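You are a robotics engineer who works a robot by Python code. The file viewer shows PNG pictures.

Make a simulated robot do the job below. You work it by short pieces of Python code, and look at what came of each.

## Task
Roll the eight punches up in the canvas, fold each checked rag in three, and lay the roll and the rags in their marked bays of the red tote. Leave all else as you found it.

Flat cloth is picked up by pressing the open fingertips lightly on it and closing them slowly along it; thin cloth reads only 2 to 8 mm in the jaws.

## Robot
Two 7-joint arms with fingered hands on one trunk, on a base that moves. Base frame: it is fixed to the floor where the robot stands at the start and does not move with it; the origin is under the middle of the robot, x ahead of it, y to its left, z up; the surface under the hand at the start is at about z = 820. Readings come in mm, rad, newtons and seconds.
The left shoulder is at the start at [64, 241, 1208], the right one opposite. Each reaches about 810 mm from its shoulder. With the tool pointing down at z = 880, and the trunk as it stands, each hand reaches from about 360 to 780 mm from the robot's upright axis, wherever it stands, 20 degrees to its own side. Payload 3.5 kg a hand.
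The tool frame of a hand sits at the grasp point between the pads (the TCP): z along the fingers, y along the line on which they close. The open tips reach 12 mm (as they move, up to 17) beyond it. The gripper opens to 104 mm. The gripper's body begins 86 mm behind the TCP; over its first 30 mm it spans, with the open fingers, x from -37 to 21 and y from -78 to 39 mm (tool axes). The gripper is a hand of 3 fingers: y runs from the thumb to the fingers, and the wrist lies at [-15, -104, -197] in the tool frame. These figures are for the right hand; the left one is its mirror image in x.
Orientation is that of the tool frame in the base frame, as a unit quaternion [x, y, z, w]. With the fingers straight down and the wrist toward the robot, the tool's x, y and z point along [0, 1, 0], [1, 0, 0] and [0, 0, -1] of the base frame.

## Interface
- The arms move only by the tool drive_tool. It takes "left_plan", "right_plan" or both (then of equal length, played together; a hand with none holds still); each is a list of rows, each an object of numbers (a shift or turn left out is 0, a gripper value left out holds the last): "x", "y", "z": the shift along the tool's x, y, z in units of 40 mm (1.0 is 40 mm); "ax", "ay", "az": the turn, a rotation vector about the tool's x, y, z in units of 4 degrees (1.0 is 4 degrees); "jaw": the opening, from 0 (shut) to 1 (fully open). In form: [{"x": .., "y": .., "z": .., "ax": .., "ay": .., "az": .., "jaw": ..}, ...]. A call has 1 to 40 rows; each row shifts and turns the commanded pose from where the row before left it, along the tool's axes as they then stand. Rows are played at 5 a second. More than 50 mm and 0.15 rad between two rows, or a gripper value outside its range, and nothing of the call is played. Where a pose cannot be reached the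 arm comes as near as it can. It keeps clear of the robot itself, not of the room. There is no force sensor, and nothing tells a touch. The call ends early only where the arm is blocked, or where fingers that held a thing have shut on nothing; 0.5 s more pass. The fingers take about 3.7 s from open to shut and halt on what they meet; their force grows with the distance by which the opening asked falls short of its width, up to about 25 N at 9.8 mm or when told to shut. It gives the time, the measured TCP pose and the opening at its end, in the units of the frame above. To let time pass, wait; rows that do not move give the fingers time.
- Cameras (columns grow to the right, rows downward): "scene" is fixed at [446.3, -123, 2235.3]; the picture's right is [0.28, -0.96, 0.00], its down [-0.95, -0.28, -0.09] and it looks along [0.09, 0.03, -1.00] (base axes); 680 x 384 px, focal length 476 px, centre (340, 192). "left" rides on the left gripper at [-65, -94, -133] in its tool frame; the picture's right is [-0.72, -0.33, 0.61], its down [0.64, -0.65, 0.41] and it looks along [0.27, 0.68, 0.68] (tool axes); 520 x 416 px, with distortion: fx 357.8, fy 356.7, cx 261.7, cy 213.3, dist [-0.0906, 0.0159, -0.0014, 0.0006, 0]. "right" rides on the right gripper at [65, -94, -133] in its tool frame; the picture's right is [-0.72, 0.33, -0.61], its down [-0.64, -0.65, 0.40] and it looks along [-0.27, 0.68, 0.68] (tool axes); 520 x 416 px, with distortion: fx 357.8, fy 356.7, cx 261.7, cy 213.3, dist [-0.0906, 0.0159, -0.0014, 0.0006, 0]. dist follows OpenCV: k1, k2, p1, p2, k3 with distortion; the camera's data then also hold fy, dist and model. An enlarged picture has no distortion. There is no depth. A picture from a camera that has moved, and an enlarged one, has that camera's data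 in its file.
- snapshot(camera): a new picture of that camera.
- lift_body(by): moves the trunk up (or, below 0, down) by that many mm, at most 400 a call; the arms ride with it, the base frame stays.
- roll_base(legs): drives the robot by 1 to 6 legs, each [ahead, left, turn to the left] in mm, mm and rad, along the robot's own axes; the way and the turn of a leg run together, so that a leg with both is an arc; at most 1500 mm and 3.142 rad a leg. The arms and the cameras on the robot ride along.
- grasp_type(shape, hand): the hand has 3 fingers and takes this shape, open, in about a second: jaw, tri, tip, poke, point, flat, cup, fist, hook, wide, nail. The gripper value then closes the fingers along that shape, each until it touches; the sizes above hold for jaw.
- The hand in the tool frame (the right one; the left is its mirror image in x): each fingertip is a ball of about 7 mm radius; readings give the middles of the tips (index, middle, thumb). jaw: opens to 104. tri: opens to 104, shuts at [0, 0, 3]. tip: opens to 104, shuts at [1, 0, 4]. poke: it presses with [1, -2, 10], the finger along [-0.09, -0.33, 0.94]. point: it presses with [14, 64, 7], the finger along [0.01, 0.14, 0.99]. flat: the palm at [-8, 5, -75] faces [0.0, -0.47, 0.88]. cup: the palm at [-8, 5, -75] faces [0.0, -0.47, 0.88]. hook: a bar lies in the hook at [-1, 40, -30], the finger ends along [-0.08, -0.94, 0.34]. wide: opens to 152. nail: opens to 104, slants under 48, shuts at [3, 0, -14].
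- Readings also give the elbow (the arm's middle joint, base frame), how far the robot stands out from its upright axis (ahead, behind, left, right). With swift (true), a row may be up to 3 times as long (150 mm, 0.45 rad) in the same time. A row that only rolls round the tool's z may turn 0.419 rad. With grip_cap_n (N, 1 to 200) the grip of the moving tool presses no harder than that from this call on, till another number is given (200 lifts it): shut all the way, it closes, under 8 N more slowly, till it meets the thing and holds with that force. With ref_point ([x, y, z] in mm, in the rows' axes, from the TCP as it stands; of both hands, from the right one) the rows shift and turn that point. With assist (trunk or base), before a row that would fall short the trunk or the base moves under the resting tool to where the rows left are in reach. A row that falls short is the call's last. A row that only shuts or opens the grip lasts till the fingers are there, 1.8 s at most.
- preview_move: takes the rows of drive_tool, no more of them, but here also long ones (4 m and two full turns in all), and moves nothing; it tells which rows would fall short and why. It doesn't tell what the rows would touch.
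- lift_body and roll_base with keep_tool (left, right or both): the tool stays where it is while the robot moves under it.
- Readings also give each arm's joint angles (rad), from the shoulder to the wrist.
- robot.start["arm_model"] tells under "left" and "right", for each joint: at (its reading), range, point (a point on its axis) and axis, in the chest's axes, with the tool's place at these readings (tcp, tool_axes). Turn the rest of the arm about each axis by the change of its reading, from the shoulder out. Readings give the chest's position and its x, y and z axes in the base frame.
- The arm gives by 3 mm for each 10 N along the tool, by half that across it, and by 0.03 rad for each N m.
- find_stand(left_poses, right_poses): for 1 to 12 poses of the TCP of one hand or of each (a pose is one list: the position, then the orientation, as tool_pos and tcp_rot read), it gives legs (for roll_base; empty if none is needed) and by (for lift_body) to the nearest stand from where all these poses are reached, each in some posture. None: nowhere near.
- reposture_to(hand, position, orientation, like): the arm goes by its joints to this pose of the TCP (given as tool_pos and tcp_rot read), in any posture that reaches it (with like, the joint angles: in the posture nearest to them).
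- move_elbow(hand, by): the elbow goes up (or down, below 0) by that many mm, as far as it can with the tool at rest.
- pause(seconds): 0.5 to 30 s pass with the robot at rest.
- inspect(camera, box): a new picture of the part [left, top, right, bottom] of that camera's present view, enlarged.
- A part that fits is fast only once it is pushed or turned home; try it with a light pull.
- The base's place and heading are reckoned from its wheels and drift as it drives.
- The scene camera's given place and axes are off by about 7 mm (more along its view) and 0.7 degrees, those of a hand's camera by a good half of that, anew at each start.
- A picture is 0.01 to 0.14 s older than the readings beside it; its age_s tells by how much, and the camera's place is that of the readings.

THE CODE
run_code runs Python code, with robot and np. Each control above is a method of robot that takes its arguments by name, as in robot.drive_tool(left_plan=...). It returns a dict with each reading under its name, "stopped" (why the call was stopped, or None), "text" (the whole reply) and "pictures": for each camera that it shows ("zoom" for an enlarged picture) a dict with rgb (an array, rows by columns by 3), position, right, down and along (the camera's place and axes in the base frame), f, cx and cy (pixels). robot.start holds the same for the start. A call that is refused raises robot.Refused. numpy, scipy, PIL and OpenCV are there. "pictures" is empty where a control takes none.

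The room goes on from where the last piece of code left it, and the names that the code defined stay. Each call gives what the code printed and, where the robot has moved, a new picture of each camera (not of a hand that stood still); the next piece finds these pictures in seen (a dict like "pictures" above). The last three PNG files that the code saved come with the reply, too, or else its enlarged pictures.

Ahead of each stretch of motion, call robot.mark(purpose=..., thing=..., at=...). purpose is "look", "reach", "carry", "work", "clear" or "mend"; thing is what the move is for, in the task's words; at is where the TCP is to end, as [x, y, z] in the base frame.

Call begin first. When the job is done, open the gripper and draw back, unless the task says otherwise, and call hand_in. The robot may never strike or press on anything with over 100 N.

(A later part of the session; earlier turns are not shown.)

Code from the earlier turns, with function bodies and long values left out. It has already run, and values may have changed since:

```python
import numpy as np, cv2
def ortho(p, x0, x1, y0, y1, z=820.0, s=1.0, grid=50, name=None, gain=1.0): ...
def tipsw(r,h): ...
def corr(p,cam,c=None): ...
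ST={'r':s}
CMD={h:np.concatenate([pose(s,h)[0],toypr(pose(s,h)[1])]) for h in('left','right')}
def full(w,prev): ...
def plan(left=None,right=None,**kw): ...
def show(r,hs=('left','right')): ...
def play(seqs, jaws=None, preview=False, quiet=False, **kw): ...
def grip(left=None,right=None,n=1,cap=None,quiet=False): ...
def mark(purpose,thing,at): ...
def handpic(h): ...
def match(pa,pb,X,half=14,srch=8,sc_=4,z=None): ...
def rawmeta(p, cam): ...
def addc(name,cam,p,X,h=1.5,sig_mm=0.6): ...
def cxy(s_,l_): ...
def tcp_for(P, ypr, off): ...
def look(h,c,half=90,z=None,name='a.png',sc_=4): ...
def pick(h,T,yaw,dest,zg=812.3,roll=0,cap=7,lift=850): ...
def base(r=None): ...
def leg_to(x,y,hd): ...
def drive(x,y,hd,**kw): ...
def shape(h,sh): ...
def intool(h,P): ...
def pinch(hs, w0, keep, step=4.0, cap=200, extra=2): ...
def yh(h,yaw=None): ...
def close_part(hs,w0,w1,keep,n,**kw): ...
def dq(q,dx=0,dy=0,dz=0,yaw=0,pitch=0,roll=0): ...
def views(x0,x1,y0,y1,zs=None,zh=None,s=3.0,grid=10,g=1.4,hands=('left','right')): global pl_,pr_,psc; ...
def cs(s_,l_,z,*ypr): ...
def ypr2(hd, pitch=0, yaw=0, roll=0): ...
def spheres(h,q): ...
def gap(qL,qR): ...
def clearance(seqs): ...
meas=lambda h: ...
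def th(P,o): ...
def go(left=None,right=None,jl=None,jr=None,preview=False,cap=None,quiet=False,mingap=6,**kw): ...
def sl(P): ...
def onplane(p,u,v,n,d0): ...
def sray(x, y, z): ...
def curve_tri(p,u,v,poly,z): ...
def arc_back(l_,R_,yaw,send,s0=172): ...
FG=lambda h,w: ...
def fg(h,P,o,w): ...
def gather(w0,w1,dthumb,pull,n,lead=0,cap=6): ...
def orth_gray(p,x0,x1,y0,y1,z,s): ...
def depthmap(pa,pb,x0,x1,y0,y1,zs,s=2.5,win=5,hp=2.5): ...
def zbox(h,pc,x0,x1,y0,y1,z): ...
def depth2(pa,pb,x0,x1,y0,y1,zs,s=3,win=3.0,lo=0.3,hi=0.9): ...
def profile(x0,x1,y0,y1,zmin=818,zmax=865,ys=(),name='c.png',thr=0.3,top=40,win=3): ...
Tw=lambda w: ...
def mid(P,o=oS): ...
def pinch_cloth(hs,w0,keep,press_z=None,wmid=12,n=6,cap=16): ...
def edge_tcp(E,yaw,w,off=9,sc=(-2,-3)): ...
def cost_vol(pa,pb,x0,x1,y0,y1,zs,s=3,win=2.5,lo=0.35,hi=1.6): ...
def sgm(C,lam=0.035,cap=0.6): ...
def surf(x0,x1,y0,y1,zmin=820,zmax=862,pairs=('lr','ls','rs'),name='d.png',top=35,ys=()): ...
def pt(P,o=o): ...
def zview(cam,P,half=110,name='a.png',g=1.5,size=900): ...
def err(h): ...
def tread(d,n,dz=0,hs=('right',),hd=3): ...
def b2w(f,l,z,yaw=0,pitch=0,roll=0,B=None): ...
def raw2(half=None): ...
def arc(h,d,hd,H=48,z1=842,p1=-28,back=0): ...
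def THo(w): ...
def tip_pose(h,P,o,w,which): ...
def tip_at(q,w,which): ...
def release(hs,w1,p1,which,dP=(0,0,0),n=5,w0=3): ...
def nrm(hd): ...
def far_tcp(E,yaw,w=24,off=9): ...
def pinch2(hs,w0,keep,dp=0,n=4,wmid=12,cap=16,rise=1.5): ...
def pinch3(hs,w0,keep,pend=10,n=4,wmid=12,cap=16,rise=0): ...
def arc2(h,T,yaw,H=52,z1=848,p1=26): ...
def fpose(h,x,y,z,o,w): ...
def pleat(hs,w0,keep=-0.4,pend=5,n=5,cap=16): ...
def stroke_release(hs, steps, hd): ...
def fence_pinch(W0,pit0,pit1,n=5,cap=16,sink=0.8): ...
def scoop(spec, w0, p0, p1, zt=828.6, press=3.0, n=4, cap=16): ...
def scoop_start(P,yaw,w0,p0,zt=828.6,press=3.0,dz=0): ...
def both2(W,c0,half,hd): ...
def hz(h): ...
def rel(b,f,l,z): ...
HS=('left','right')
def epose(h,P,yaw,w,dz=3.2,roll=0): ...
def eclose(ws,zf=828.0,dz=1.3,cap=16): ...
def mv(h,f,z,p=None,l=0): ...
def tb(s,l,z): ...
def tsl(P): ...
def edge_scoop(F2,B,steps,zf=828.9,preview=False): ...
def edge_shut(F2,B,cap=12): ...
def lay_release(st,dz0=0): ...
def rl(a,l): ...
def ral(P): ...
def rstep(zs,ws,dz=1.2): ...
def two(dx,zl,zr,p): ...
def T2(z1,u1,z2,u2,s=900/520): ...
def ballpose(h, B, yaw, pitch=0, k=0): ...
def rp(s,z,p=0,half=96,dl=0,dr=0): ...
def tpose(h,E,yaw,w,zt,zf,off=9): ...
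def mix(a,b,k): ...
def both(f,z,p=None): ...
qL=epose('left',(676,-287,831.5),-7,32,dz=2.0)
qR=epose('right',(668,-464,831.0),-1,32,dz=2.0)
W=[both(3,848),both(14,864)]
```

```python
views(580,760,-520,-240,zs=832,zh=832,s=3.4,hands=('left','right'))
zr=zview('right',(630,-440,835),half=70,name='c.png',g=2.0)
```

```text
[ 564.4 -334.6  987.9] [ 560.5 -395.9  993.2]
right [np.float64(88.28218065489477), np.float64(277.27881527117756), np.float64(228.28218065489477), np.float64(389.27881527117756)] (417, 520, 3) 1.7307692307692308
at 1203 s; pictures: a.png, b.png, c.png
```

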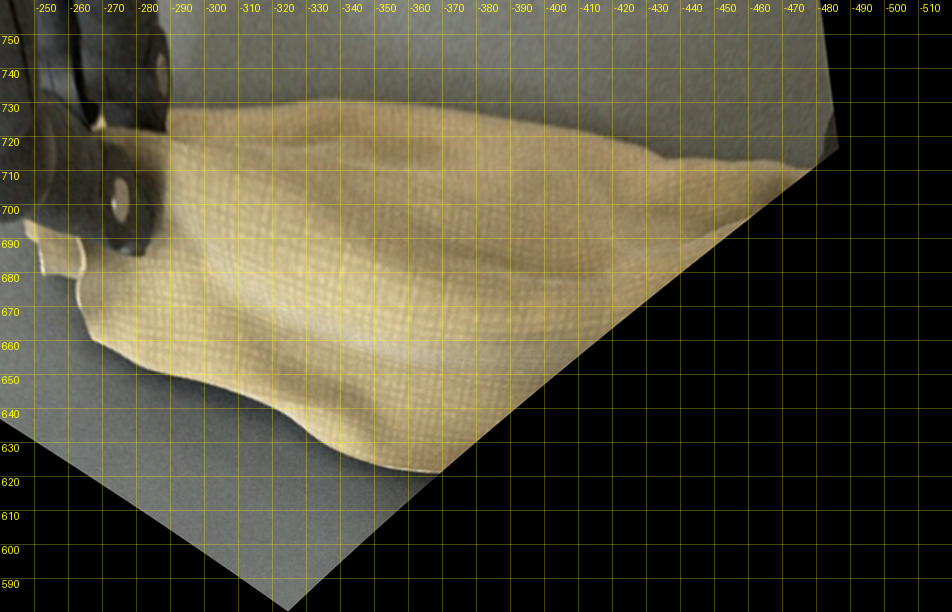

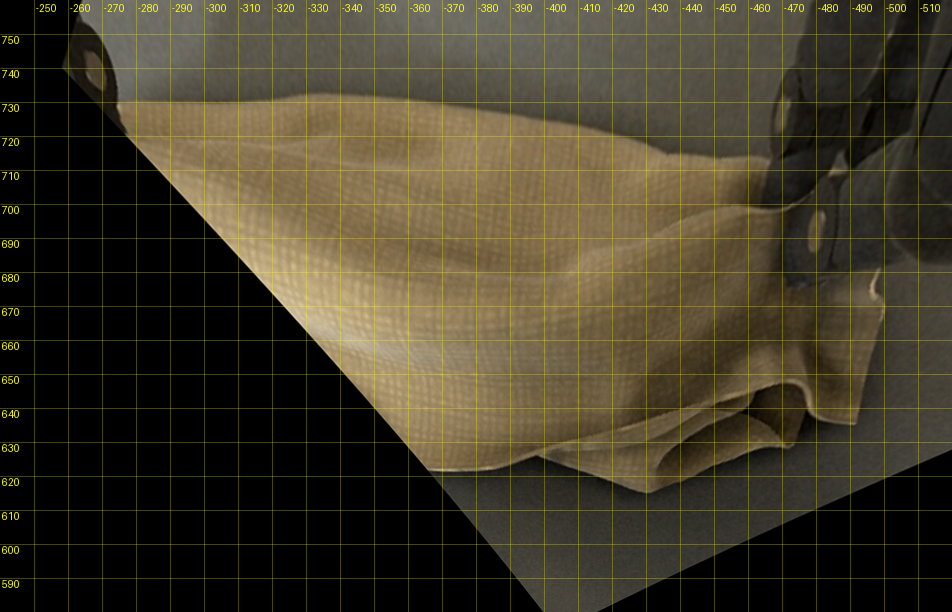

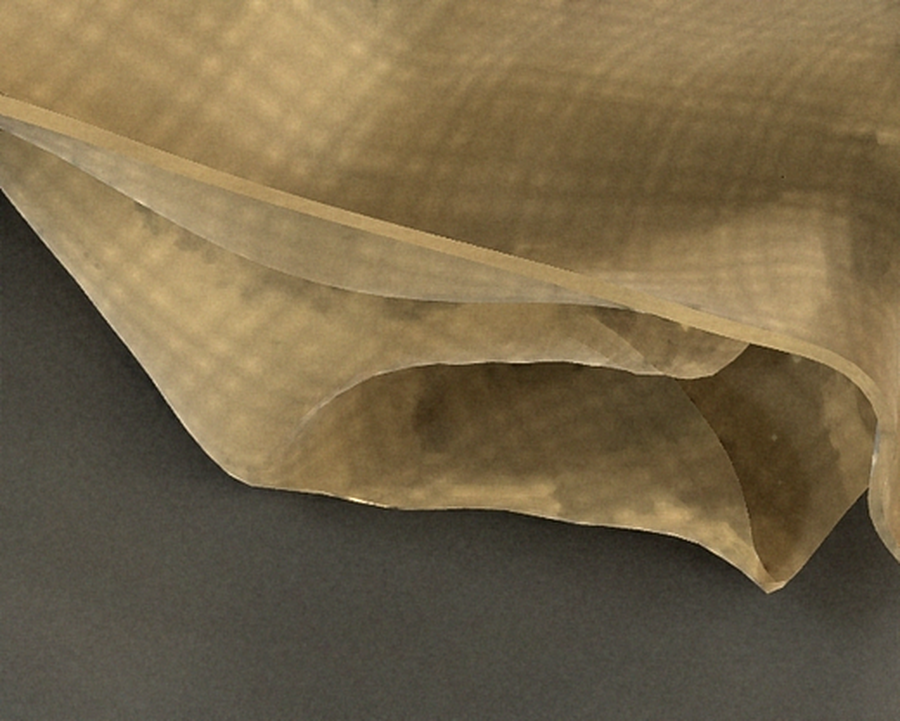

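```python
mark('mend','canvas',(690,-286,880))
zl=zview('left',ST['r']['left_tool_pos'],110,'c.png',g=1.5,size=700)
go(left=[mv('left',8,878)],right=[mv('right',8,884)],v=5,v0=3,v1=3)
for h in HS: print(ST['r'][h+'_fingertips'])
raw2(110)
```

```text
left [np.float64(161.9141054068342), np.float64(195.26859375361255), np.float64(381.9141054068342), np.float64(371.26859375361255)] (417, 520, 3) 1.3461538461538463
L t 1204.6 pos [ 682.6 -284.5  876.6] ypr [-7.2  4.1  0. ] err [ 0.7  2.1 -1.4] w 2.2 el [466.0, -0.0, 1122.0] q [1.34, 0.72, -1.67, 2.06, 0.47, -1.18, 1.37]
R t 1204.6 pos [ 674.6 -466.7  884.1] ypr [-1.1  4.  -0. ] err [ 0.8 -1.4  0.1] w 0.0 el [577.0, -753.0, 1127.0] q [1.43, 0.43, -1.77, 2.04, 0.51, -1.58, 1.82]
[[-5.8, 10.8, 5.2], [10.4, 3.0, 1.2], [-4.8, -1.6, 0.9]]
[[6.8, 9.1, 4.0], [-11.5, 4.4, 2.8], [2.6, -1.8, 1.1]]
left [np.float64(161.45190741903878), np.float64(195.3752254417543), np.float64(381.4519074190388), np.float64(371.3752254417543)] (417, 520, 3) 1.3461538461538463
right [np.float64(148.24985312059368), np.float64(195.7498538432577), np.float64(368.2498531205937), np.float64(371.7498538432577)] (417, 520, 3) 1.3461538461538463
at 1205 s; pictures: scene, right, left, c.png, a.png, b.png
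```

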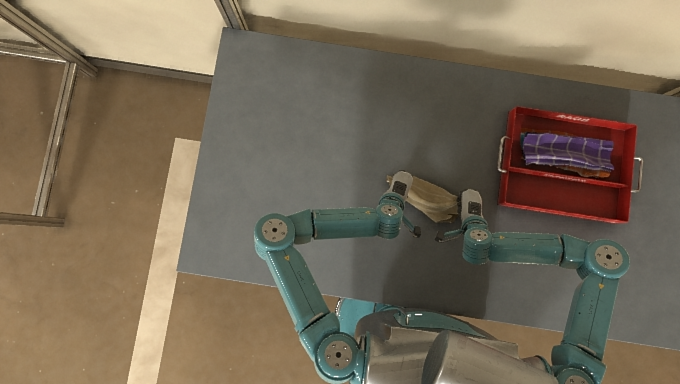

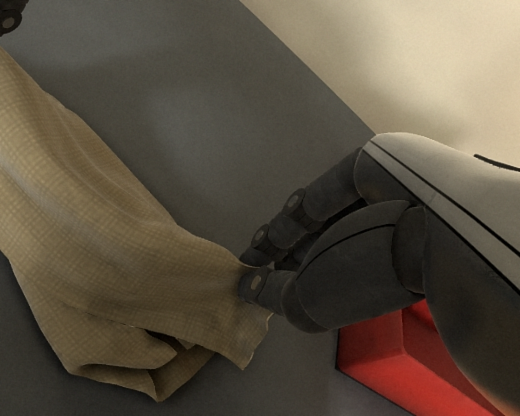

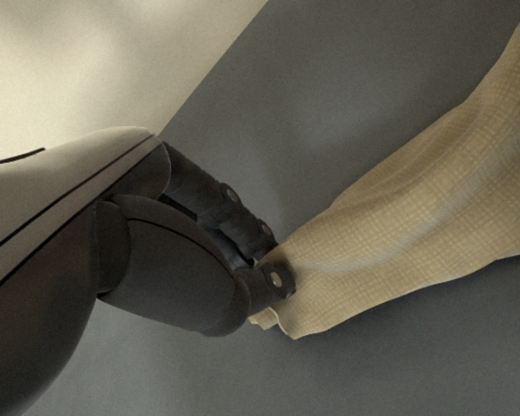

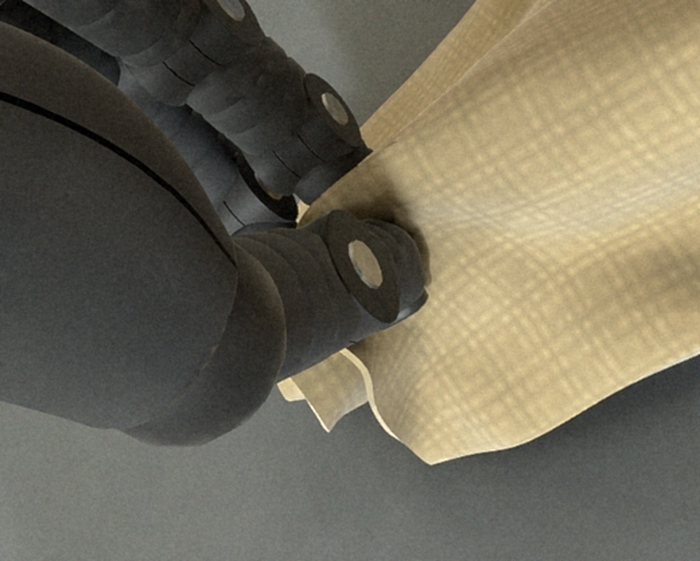

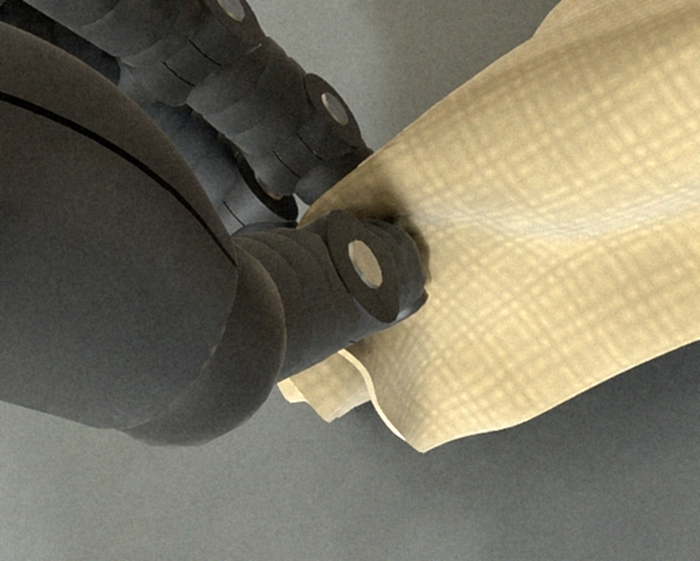

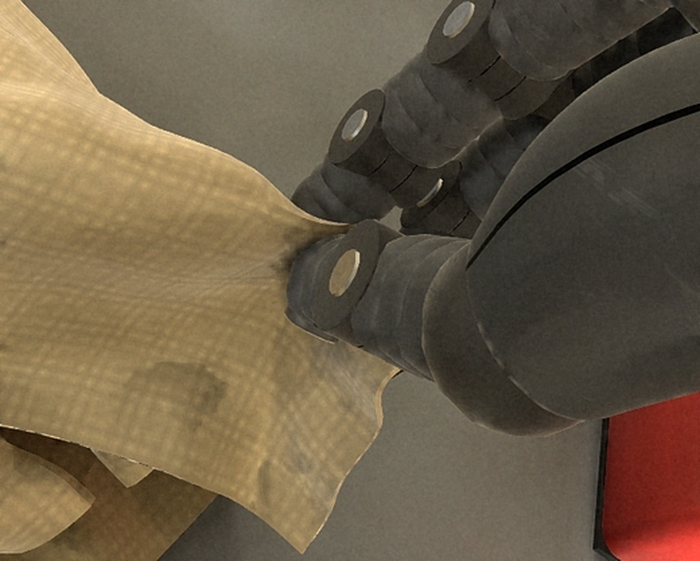

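```python
mark('mend','canvas',(672,-283,900))
go(left=[mv('left',-10,843)],v=7,v0=3,v1=3,quiet=True)
grip(left=26,n=3,quiet=True)
go(left=[mv('left',0,875),(690,-280,905,-8,10,0)],right=[mv('right',14,905),(725,-472,925,-1,4,0)],v=10)
print(ST['r']['right_fingertips'])
views(580,780,-520,-220,zs=835,zh=835,s=3.2)
```

```text
L t 1209.8 pos [ 690.8 -278.5  903.9] ypr [-7.9 10.2  0.1] err [ 0.8  1.5 -1.1] w 26.4 el [459.0, 12.0, 1130.0] q [1.38, 0.78, -1.67, 2.13, 0.39, -1.18, 1.4]
R t 1209.8 pos [ 725.2 -472.8  924.3] ypr [-1.   3.9 -0.1] err [ 0.2 -0.8 -0.7] w 0.0 el [582.0, -761.0, 1155.0] q [1.52, 0.46, -1.69, 1.93, 0.64, -1.5, 1.67]
[[6.8, 9.1, 4.0], [-11.5, 4.4, 2.8], [2.6, -1.8, 1.1]]
[ 568.1 -326.  1017.9] [ 619.6 -403.2 1054.4]
at 1210 s; pictures: scene, right, left, c.png, a.png, b.png
```

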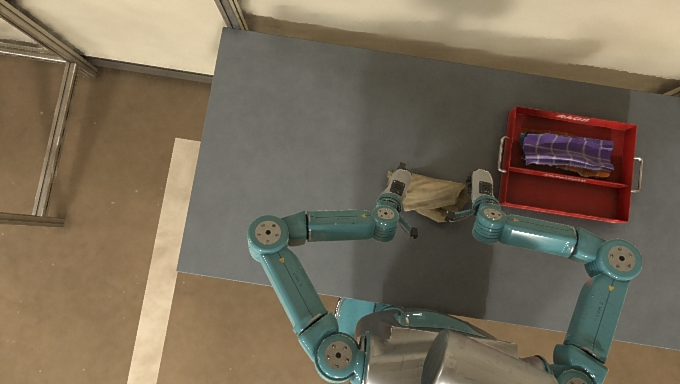

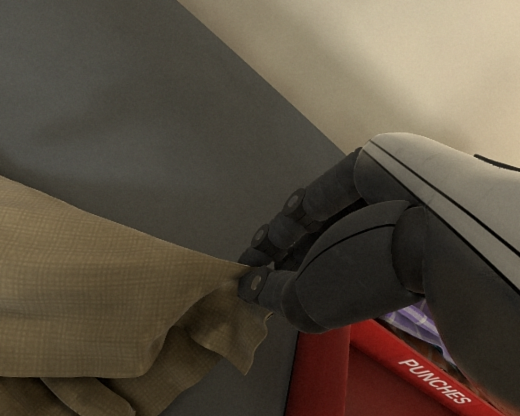

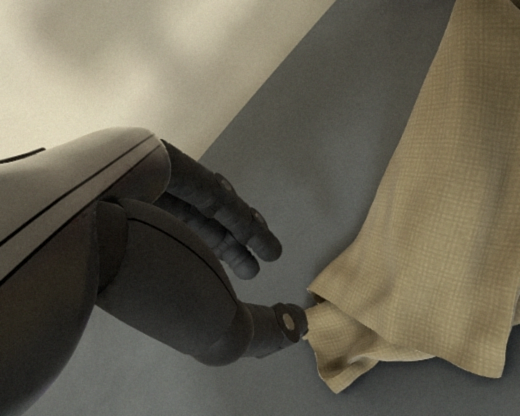

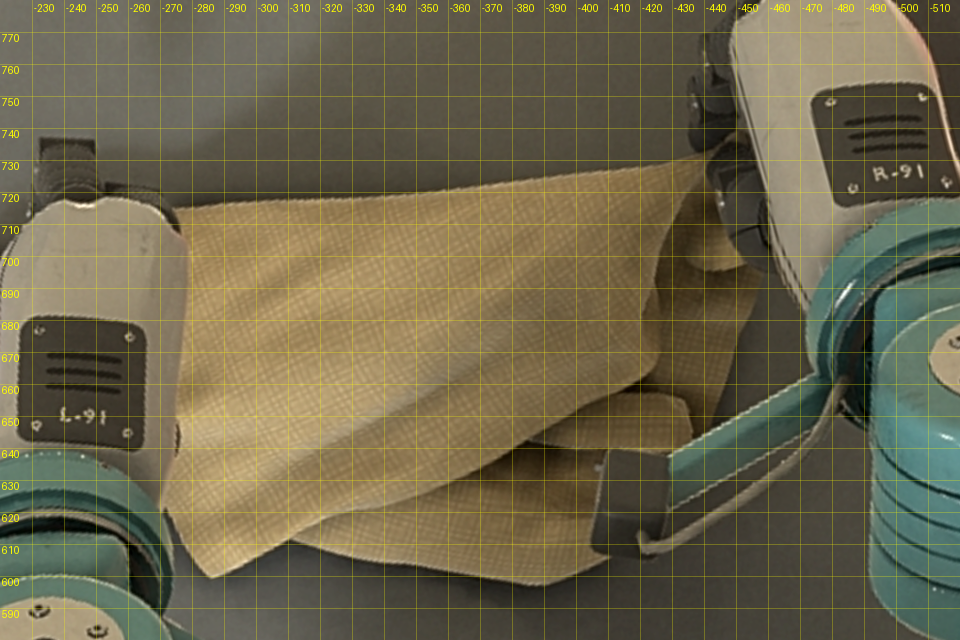

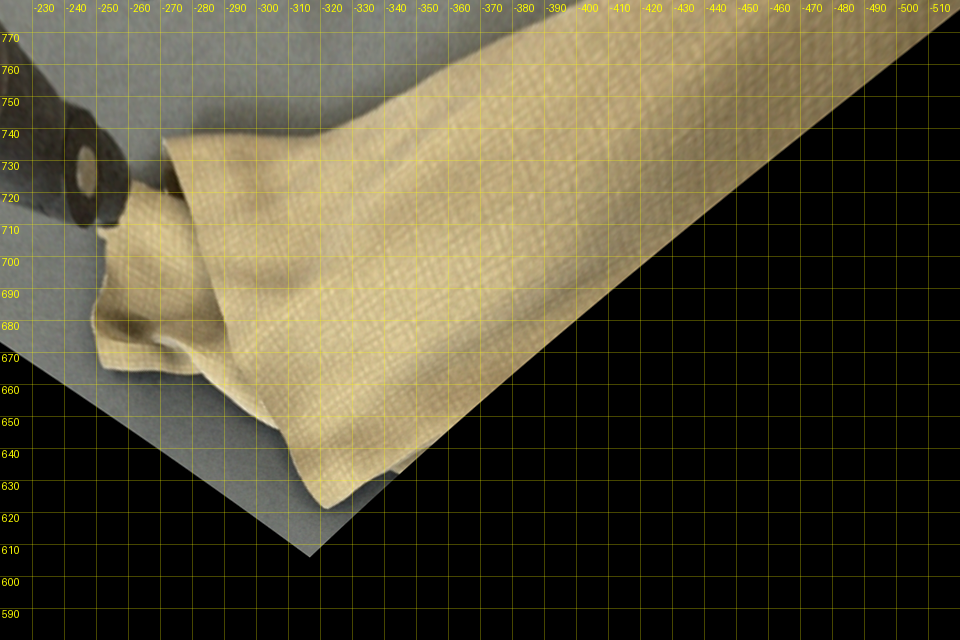

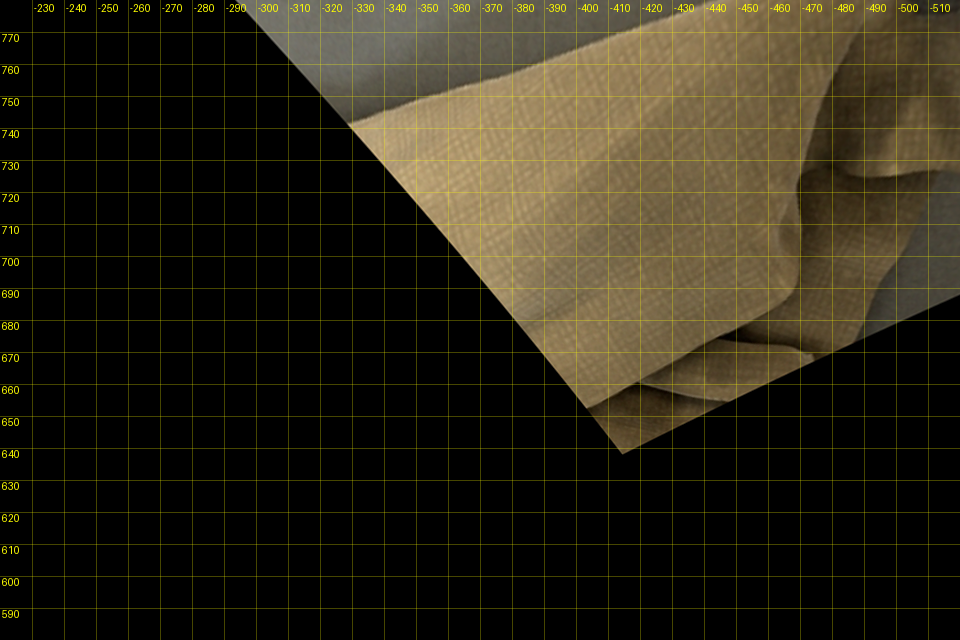

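```python
zl=zview('left',(640,-322,838),80,'b.png',g=1.5)
go(left=[(640,-312,880,-18,16,0)],jl=24,v=12)
zl2=zview('left',(640,-322,838),80,'a.png',g=1.5)
```

```text
left [np.float64(385.3559309363835), np.float64(278.4969215601185), 520, np.float64(406.4969215601185)] (417, 520, 3) 1.7307692307692308
L t 1211.5 pos [ 640.3 -310.   878.6] ypr [-17.9  15.9  -0. ] err [ 0.3  2.  -1.4] w 24.6 el [439.0, 18.0, 1103.0] q [1.24, 0.81, -1.75, 2.26, 0.07, -1.11, 1.44]
left [np.float64(256.4405022993327), np.float64(237.312093200356), np.float64(416.4405022993327), np.float64(365.312093200356)] (417, 520, 3) 1.7307692307692308
at 1212 s; pictures: scene, left, b.png, a.png
```

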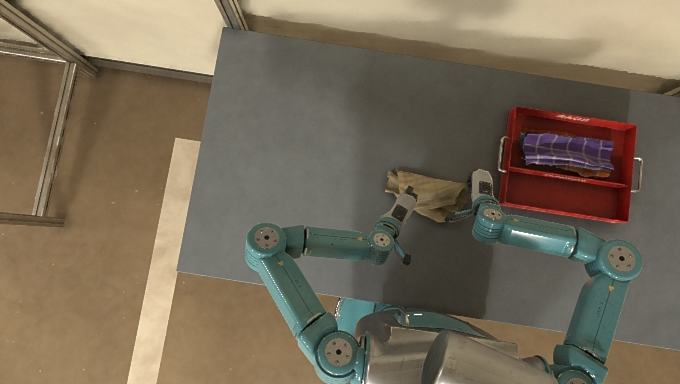

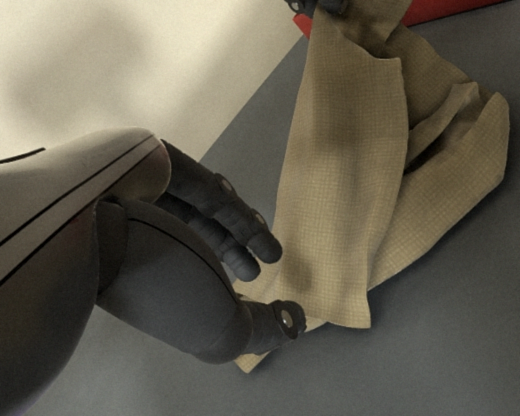

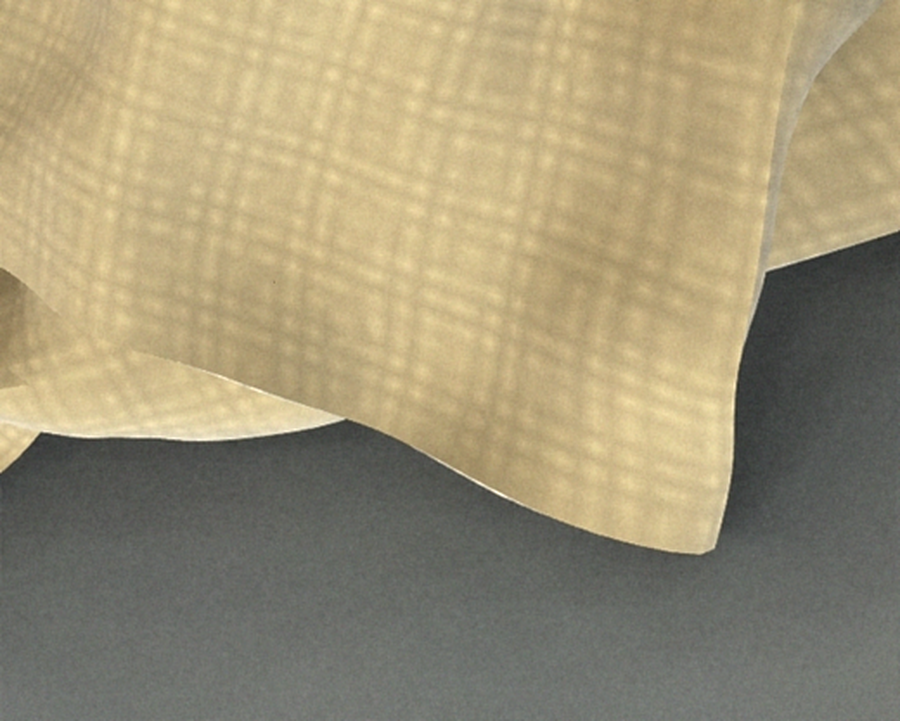

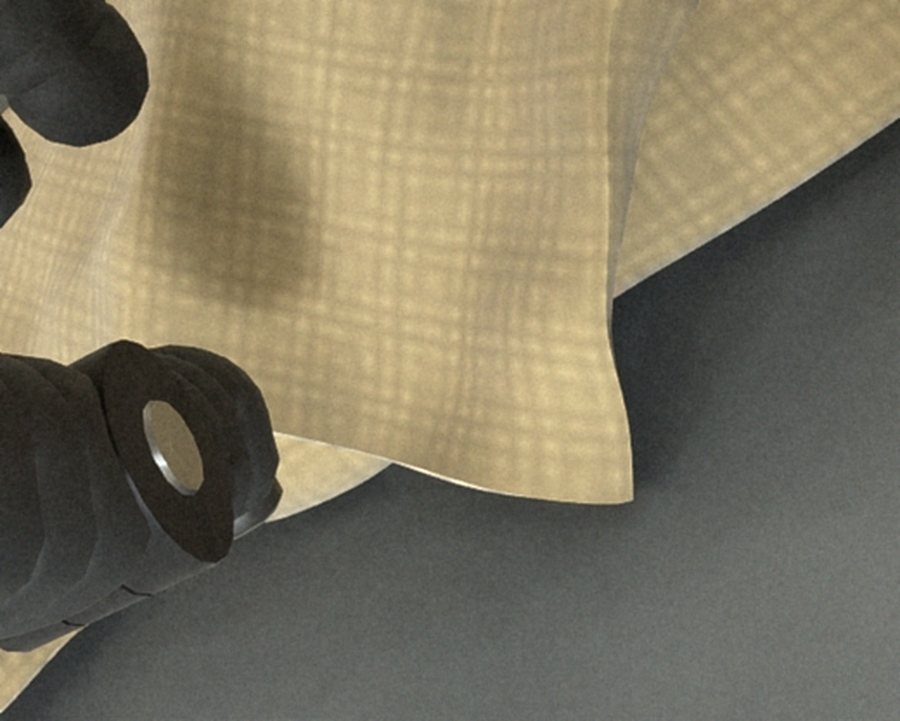

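```python
print('corner',T2(zl,(714,550),zl2,(633,501)),'edge',T2(zl,(738,372),zl2,(610,343)),'side',T2(zl,(505,497),zl2,(470,487)))
pl_=corr(robot.snapshot(camera='left')['pictures']['left'],'left')
ortho(pl_,590,760,-500,-240,z=835,s=3.6,grid=10,name='a.png',gain=1.5)
zview('left',(650,-420,840),110,'b.png',g=1.7);
```

```text
corner (array([ 624.2, -322.5,  823. ]), [0.5, 0.5]) edge (array([ 629.6, -333.7,  832.8]), [0.5, 0.5]) side (array([ 634.8, -313.1,  829.1]), [0.5, 0.5])
left [np.float64(323.6278481207963), np.float64(68.14220082160364), 520, np.float64(244.14220082160364)] (417, 520, 3) 1.7307692307692308
at 1212 s; pictures: a.png, b.png
```

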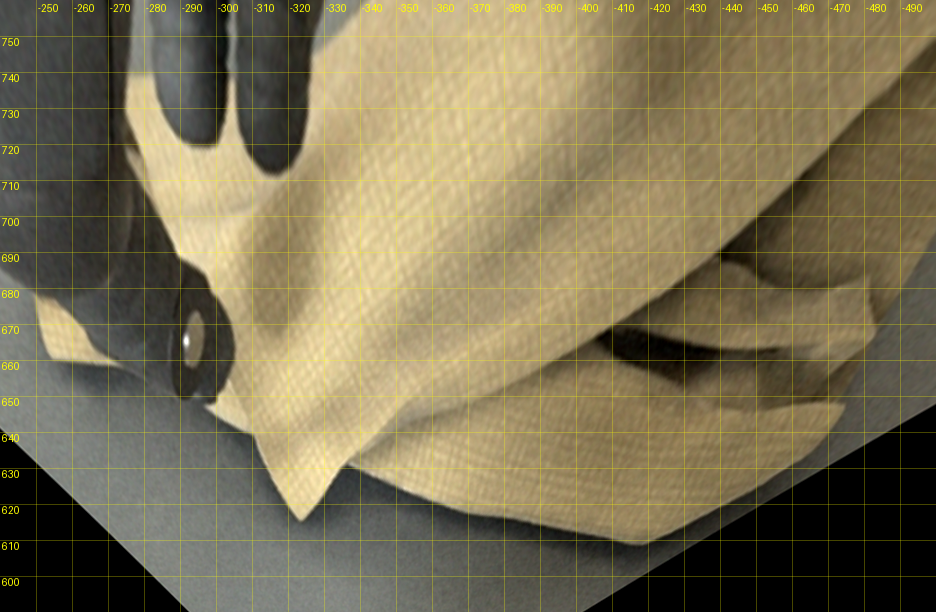

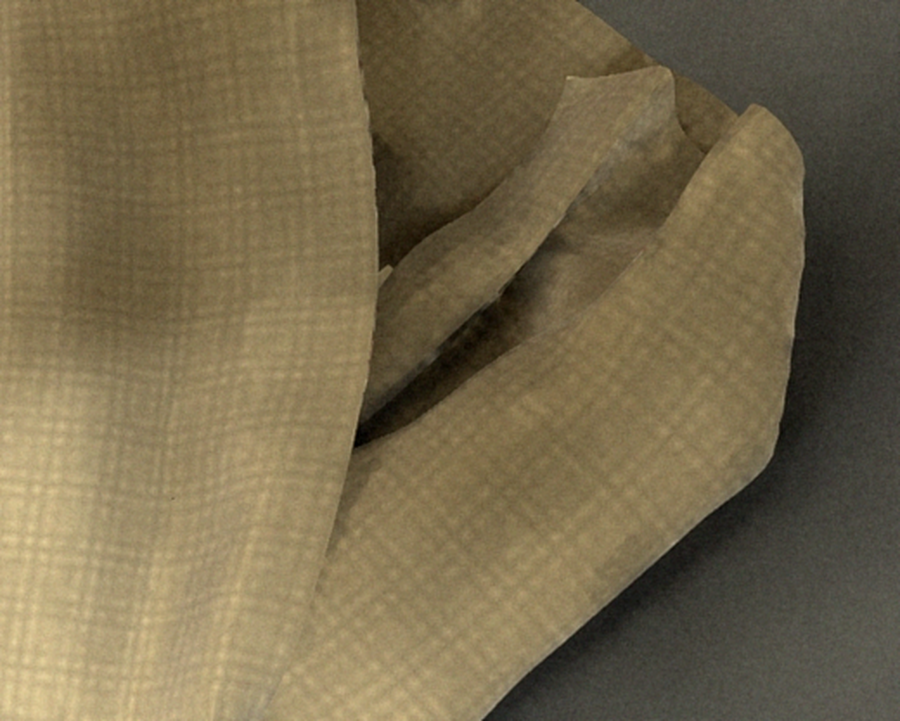

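```python
mark('mend','canvas',(800,-488,846))
go(left=[(660,-305,895,-35,12,0),(665,-312,895,-45,12,0)],right=[(772,-482,902,-4,6,0),(800,-488,846,-6,8,0)],v=12)
print(ST['r']['right_fingertips'])
views(580,860,-540,-220,zs=835,zh=840,s=3.0)
```

```text
L t 1214.5 pos [ 666.  -310.2  893.9] ypr [-44.8  12.    0.2] err [ 1.   1.8 -1.1] w 24.6 el [451.0, 29.0, 1171.0] q [1.57, 0.85, -1.93, 2.05, 0.6, -0.49, 0.88]
R t 1214.5 pos [ 799.9 -488.7  846.9] ypr [-5.9  7.7 -0. ] err [-0.1 -0.7  0.9] w 0.0 el [577.0, -739.0, 1118.0] q [1.4, 0.38, -1.76, 1.55, 0.47, -1.26, 1.69]
[[6.8, 9.1, 4.0], [-11.5, 4.4, 2.8], [2.6, -1.8, 1.1]]
[ 536.8 -271.3 1003.8] [ 692.2 -410.   969.5]
at 1215 s; pictures: scene, right, left, c.png, a.png, b.png
```

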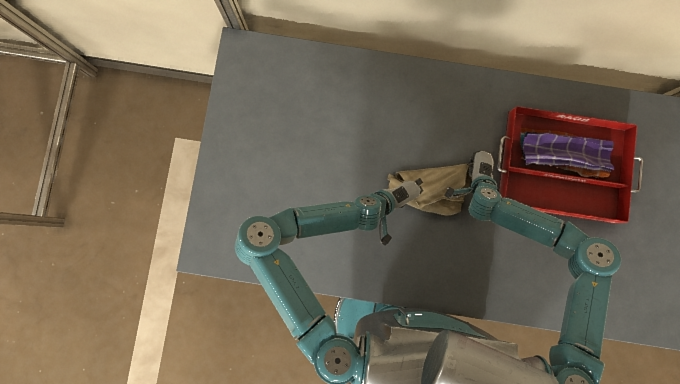

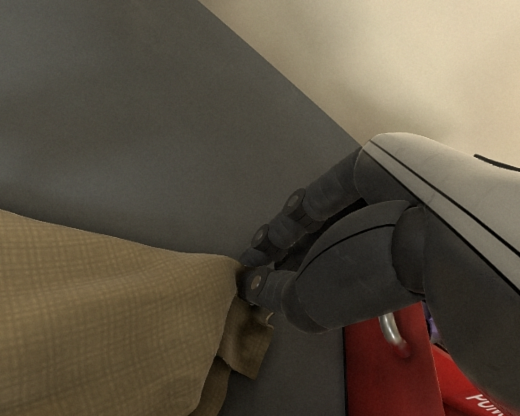

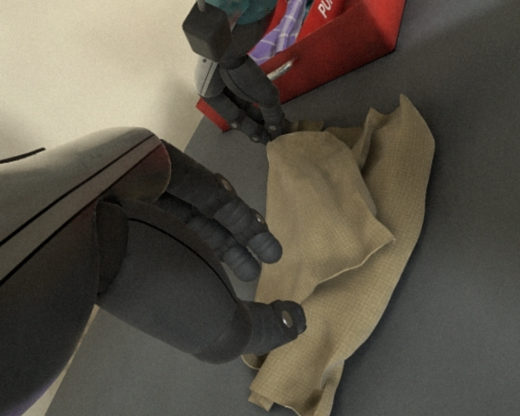

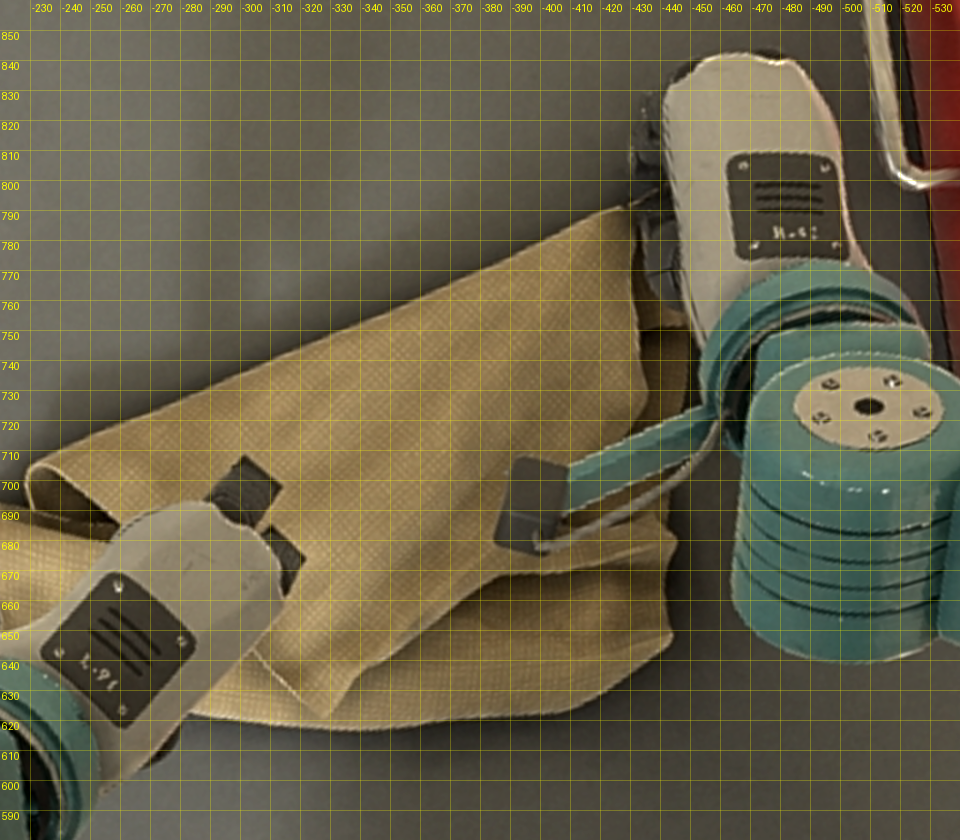

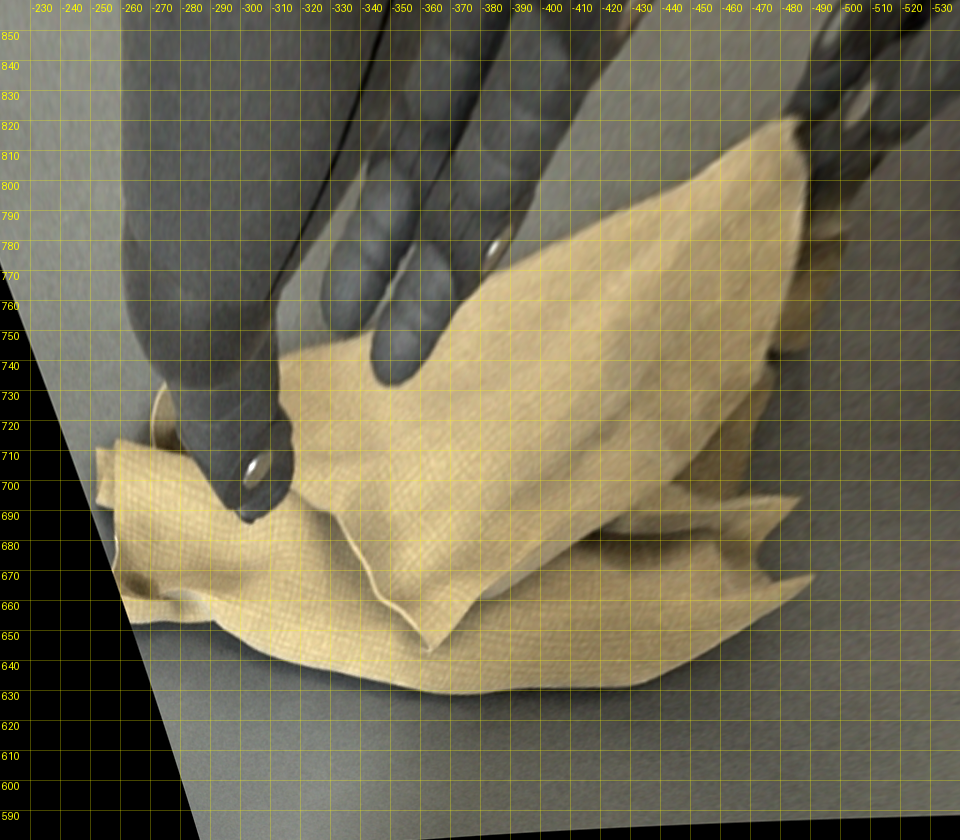

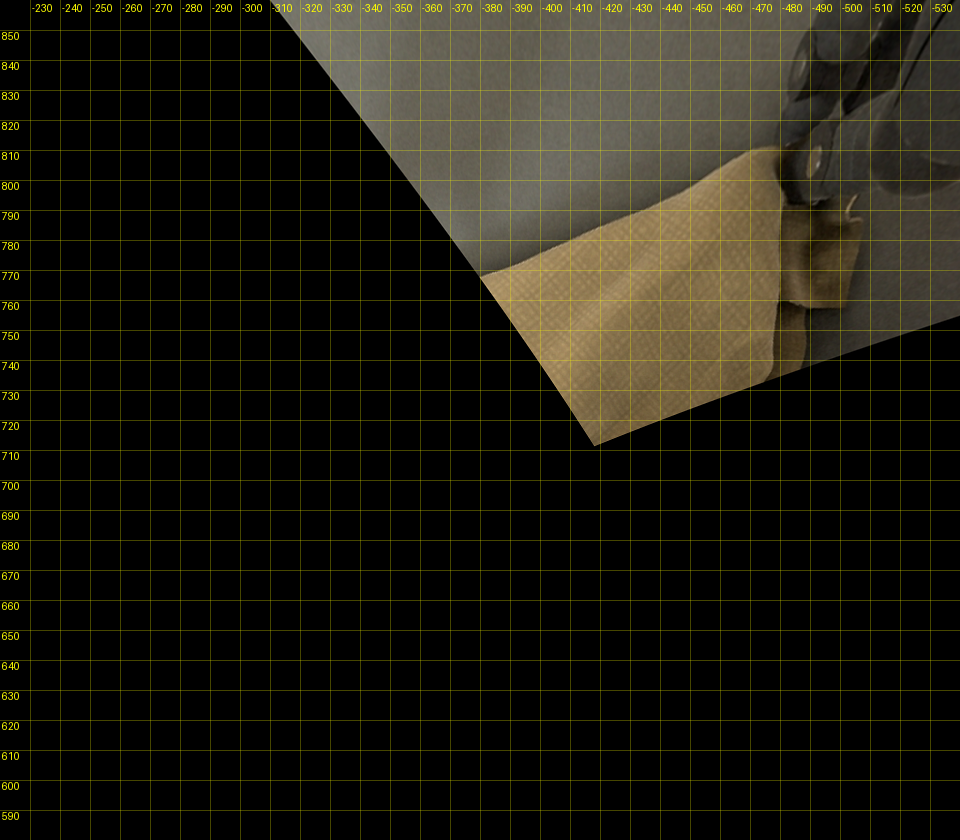

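```python
zl=zview('left',(665,-345,845),70,'b.png',g=1.5)
go(left=[(662,-340,886,-55,18,0)],v=10)
zl2=zview('left',(665,-345,845),70,'a.png',g=1.5)
```

```text
left [np.float64(279.3410932219254), np.float64(206.50783109565327), np.float64(419.3410932219254), np.float64(318.5078310956533)] (417, 520, 3) 1.7307692307692308
L t 1216.8 pos [ 662.3 -338.5  884.3] ypr [-55.2  17.9   0.1] err [ 0.3  1.5 -1.7] w 24.6 el [458.0, 21.0, 1161.1] q [1.53, 0.81, -1.96, 1.96, 0.57, -0.26, 0.78]
left [np.float64(250.7905005414541), np.float64(250.55647059020055), np.float64(390.7905005414541), np.float64(362.55647059020055)] (417, 520, 3) 1.7307692307692308
at 1217 s; pictures: scene, left, b.png, a.png
```

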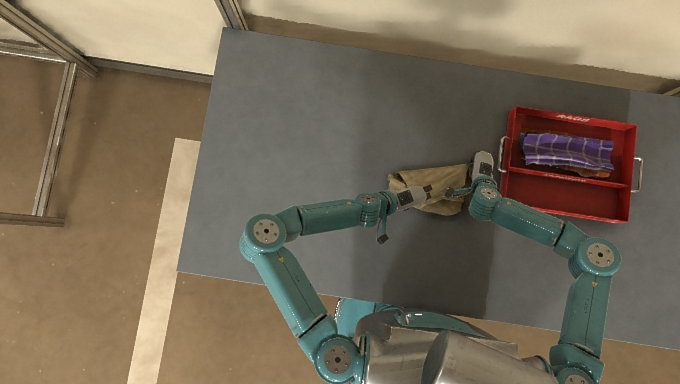

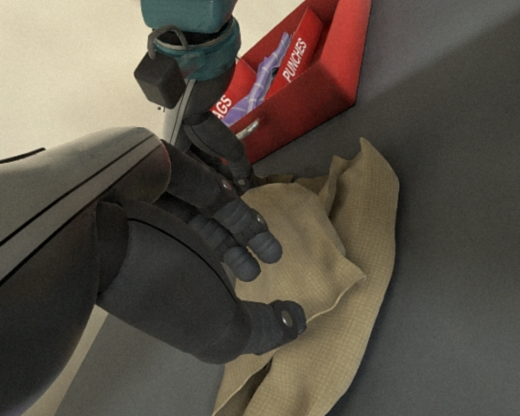

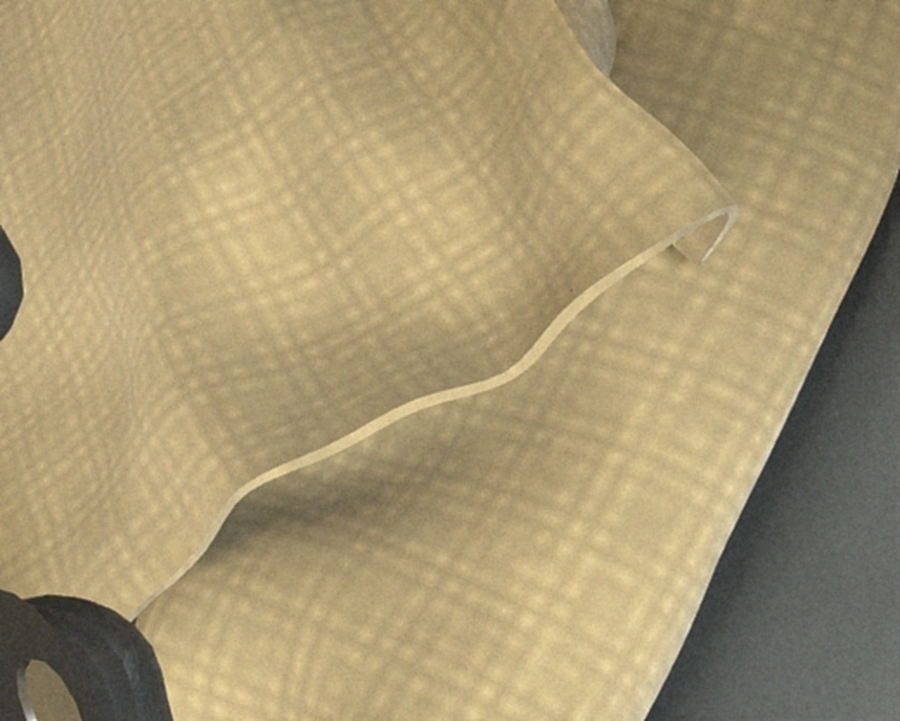

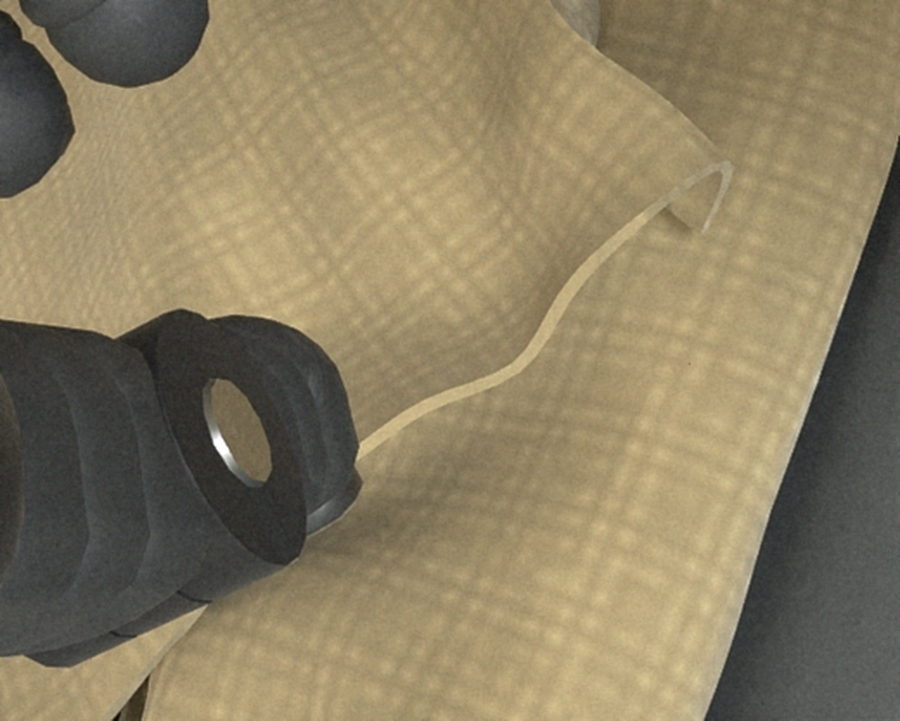

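```python
print('corner',T2(zl,(705,260),zl2,(705,231)),'crest',T2(zl,(733,209),zl2,(727,165)),'kink',T2(zl,(510,375),zl2,(519,369)),'k2',T2(zl,(420,403),zl2,(428,405)))
```

```text
corner (array([ 646. , -359.3,  837.7]), [0.1, 0.1]) crest (array([ 640.1, -361.1,  844.1]), [0.1, 0.1]) kink (array([ 660. , -345.3,  841.4]), [0.0, 0.0]) k2 (array([ 665.7, -340.2,  845.4]), [0.1, 0.1])
at 1217 s; pictures: none, as the robot has not moved
```

```python
n_=nrm(-55); E=np.array([673,-336.]); w=24; o=(-55,18,0)
P=[tip_pose('left',[*(E+n_*a),z],o,w,'t') for a,z in((-12,860),(-12,846.8),(2,846.8))]
go(left=P,v=8,v0=4,v1=3,blend=3,quiet=True)
print(np.round(tipsw(ST['r'],'left'),1).tolist(),np.round(err('left'),1))
zview('left',ST['r']['left_tool_pos'],90,'a.png',g=1.5,size=700);
```

```text
[[690.5, -368.9, 855.8], [703.2, -359.7, 855.0], [673.6, -335.5, 845.6]] [-0.3  1.8 -1.1]
left [np.float64(182.60245125103546), np.float64(209.43233929287908), np.float64(362.60245125103546), np.float64(353.4323392928791)] (417, 520, 3) 1.3461538461538463
at 1219 s; pictures: scene, left, a.png
```

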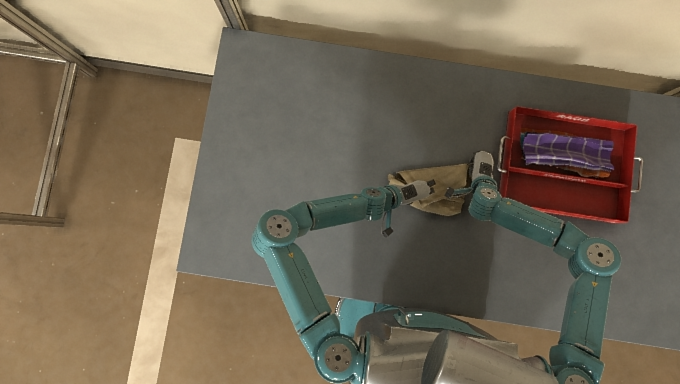

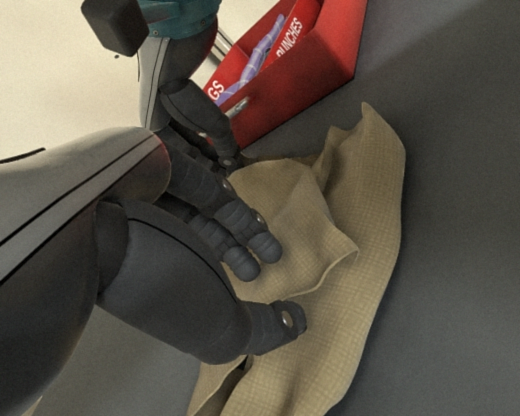

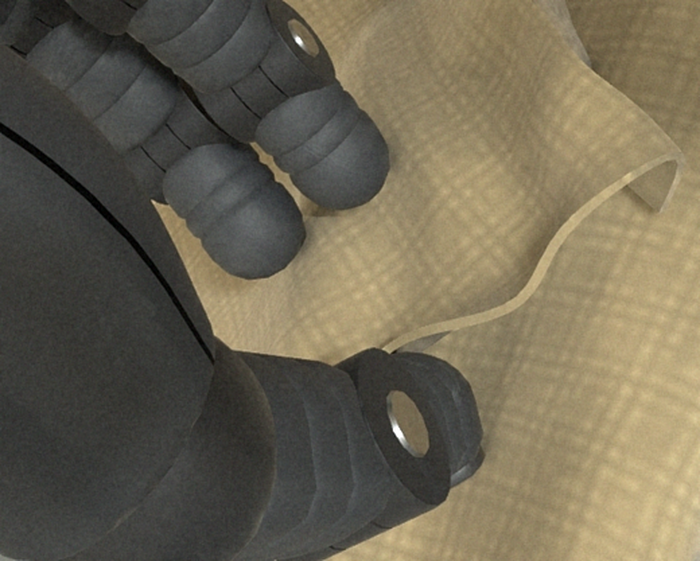

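```python
T0=tip_at(CMD['left'],24,'t')
S=np.array([tip_pose('left',T0+[0,0,dz],(-55,p,0),w_,'t') for dz,p,w_ in((0,10,22),(0,7,18),(0,7,15),(0.5,7,12),(1,7,6),(1,7,2),(1,7,2))])
play({'left':S},{'left':{0:22,1:18,2:15,3:12,4:0}},quiet=True,grip_cap_n=20)
print(ST['r']['left_fingertips'])
go(left=[dq(CMD['left'],4,2,22,6)],v=8)
print(ST['r']['left_fingertips'])
zview('left',ST['r']['left_tool_pos'],110,'a.png',g=1.5,size=700);
```

```text
[[-7.5, 8.0, 2.8], [10.3, 5.5, 1.9], [-0.2, -0.6, -1.5]]
L t 1222.0 pos [ 682.7 -340.4  871.9] ypr [-49.1   7.   -0. ] err [ 0.2  1.5 -1.4] w 4.4 el [499.0, -20.0, 1196.0] q [1.71, 0.62, -2.12, 1.87, 0.74, -0.4, 0.88]
[[-4.9, 7.9, 3.1], [10.9, 4.9, 2.2], [-0.2, -1.3, -0.9]]
left [np.float64(162.9785957932811), np.float64(193.68756732191167), np.float64(382.9785957932811), np.float64(369.6875673219117)] (417, 520, 3) 1.3461538461538463
at 1222 s; pictures: scene, left, a.png
```

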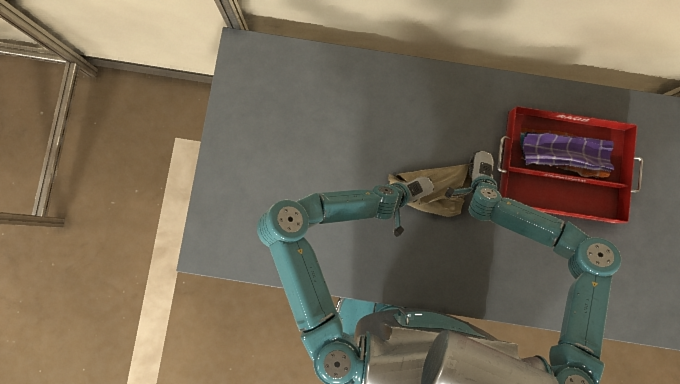

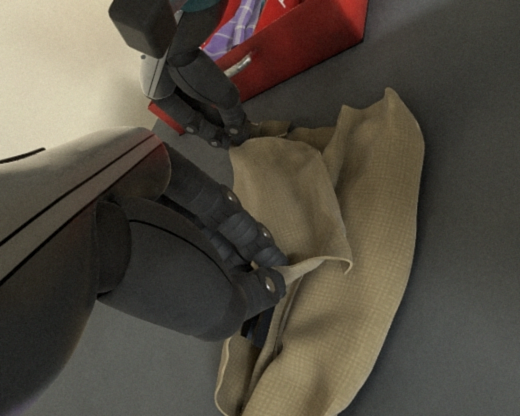

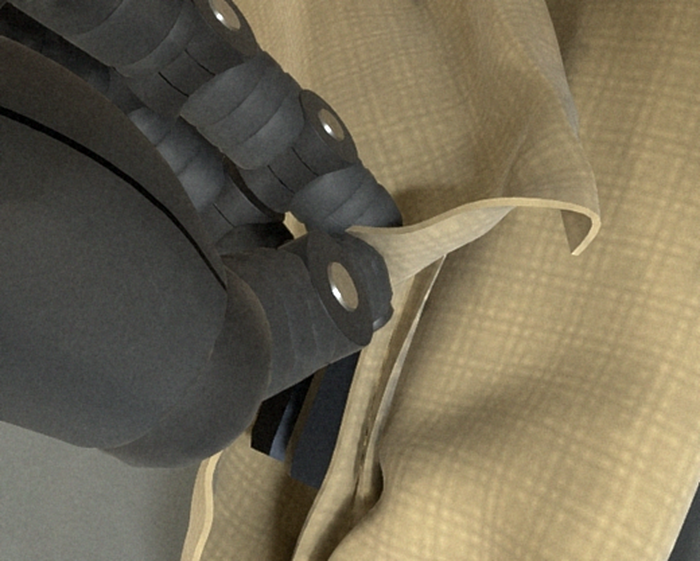

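```python
mark('mend','canvas',(822,-283,846))
go(left=[(710,-325,897,-38,7,0),(775,-298,897,-20,8,0),(822,-283,848,-10,8,0)],v=18)
print(ST['r']['left_fingertips'])
views(580,880,-540,-220,zs=830,zh=830,s=2.9,hands=('left',))
```

```text
L t 1225.0 pos [ 821.3 -286.2  847. ] ypr [-10.3   7.9  -0.6] err [-0.7 -3.2 -1. ] w 3.6 el [520.0, -66.0, 1149.0] q [1.52, 0.45, -1.92, 1.4, 0.64, -0.67, 1.29]
[[-3.7, 9.0, 2.2], [11.7, 6.3, 3.2], [1.1, 0.1, 0.0]]
[ 701.4 -328.   966. ] [ 691.5 -408.2  969.6]
at 1225 s; pictures: scene, left, c.png, a.png
```

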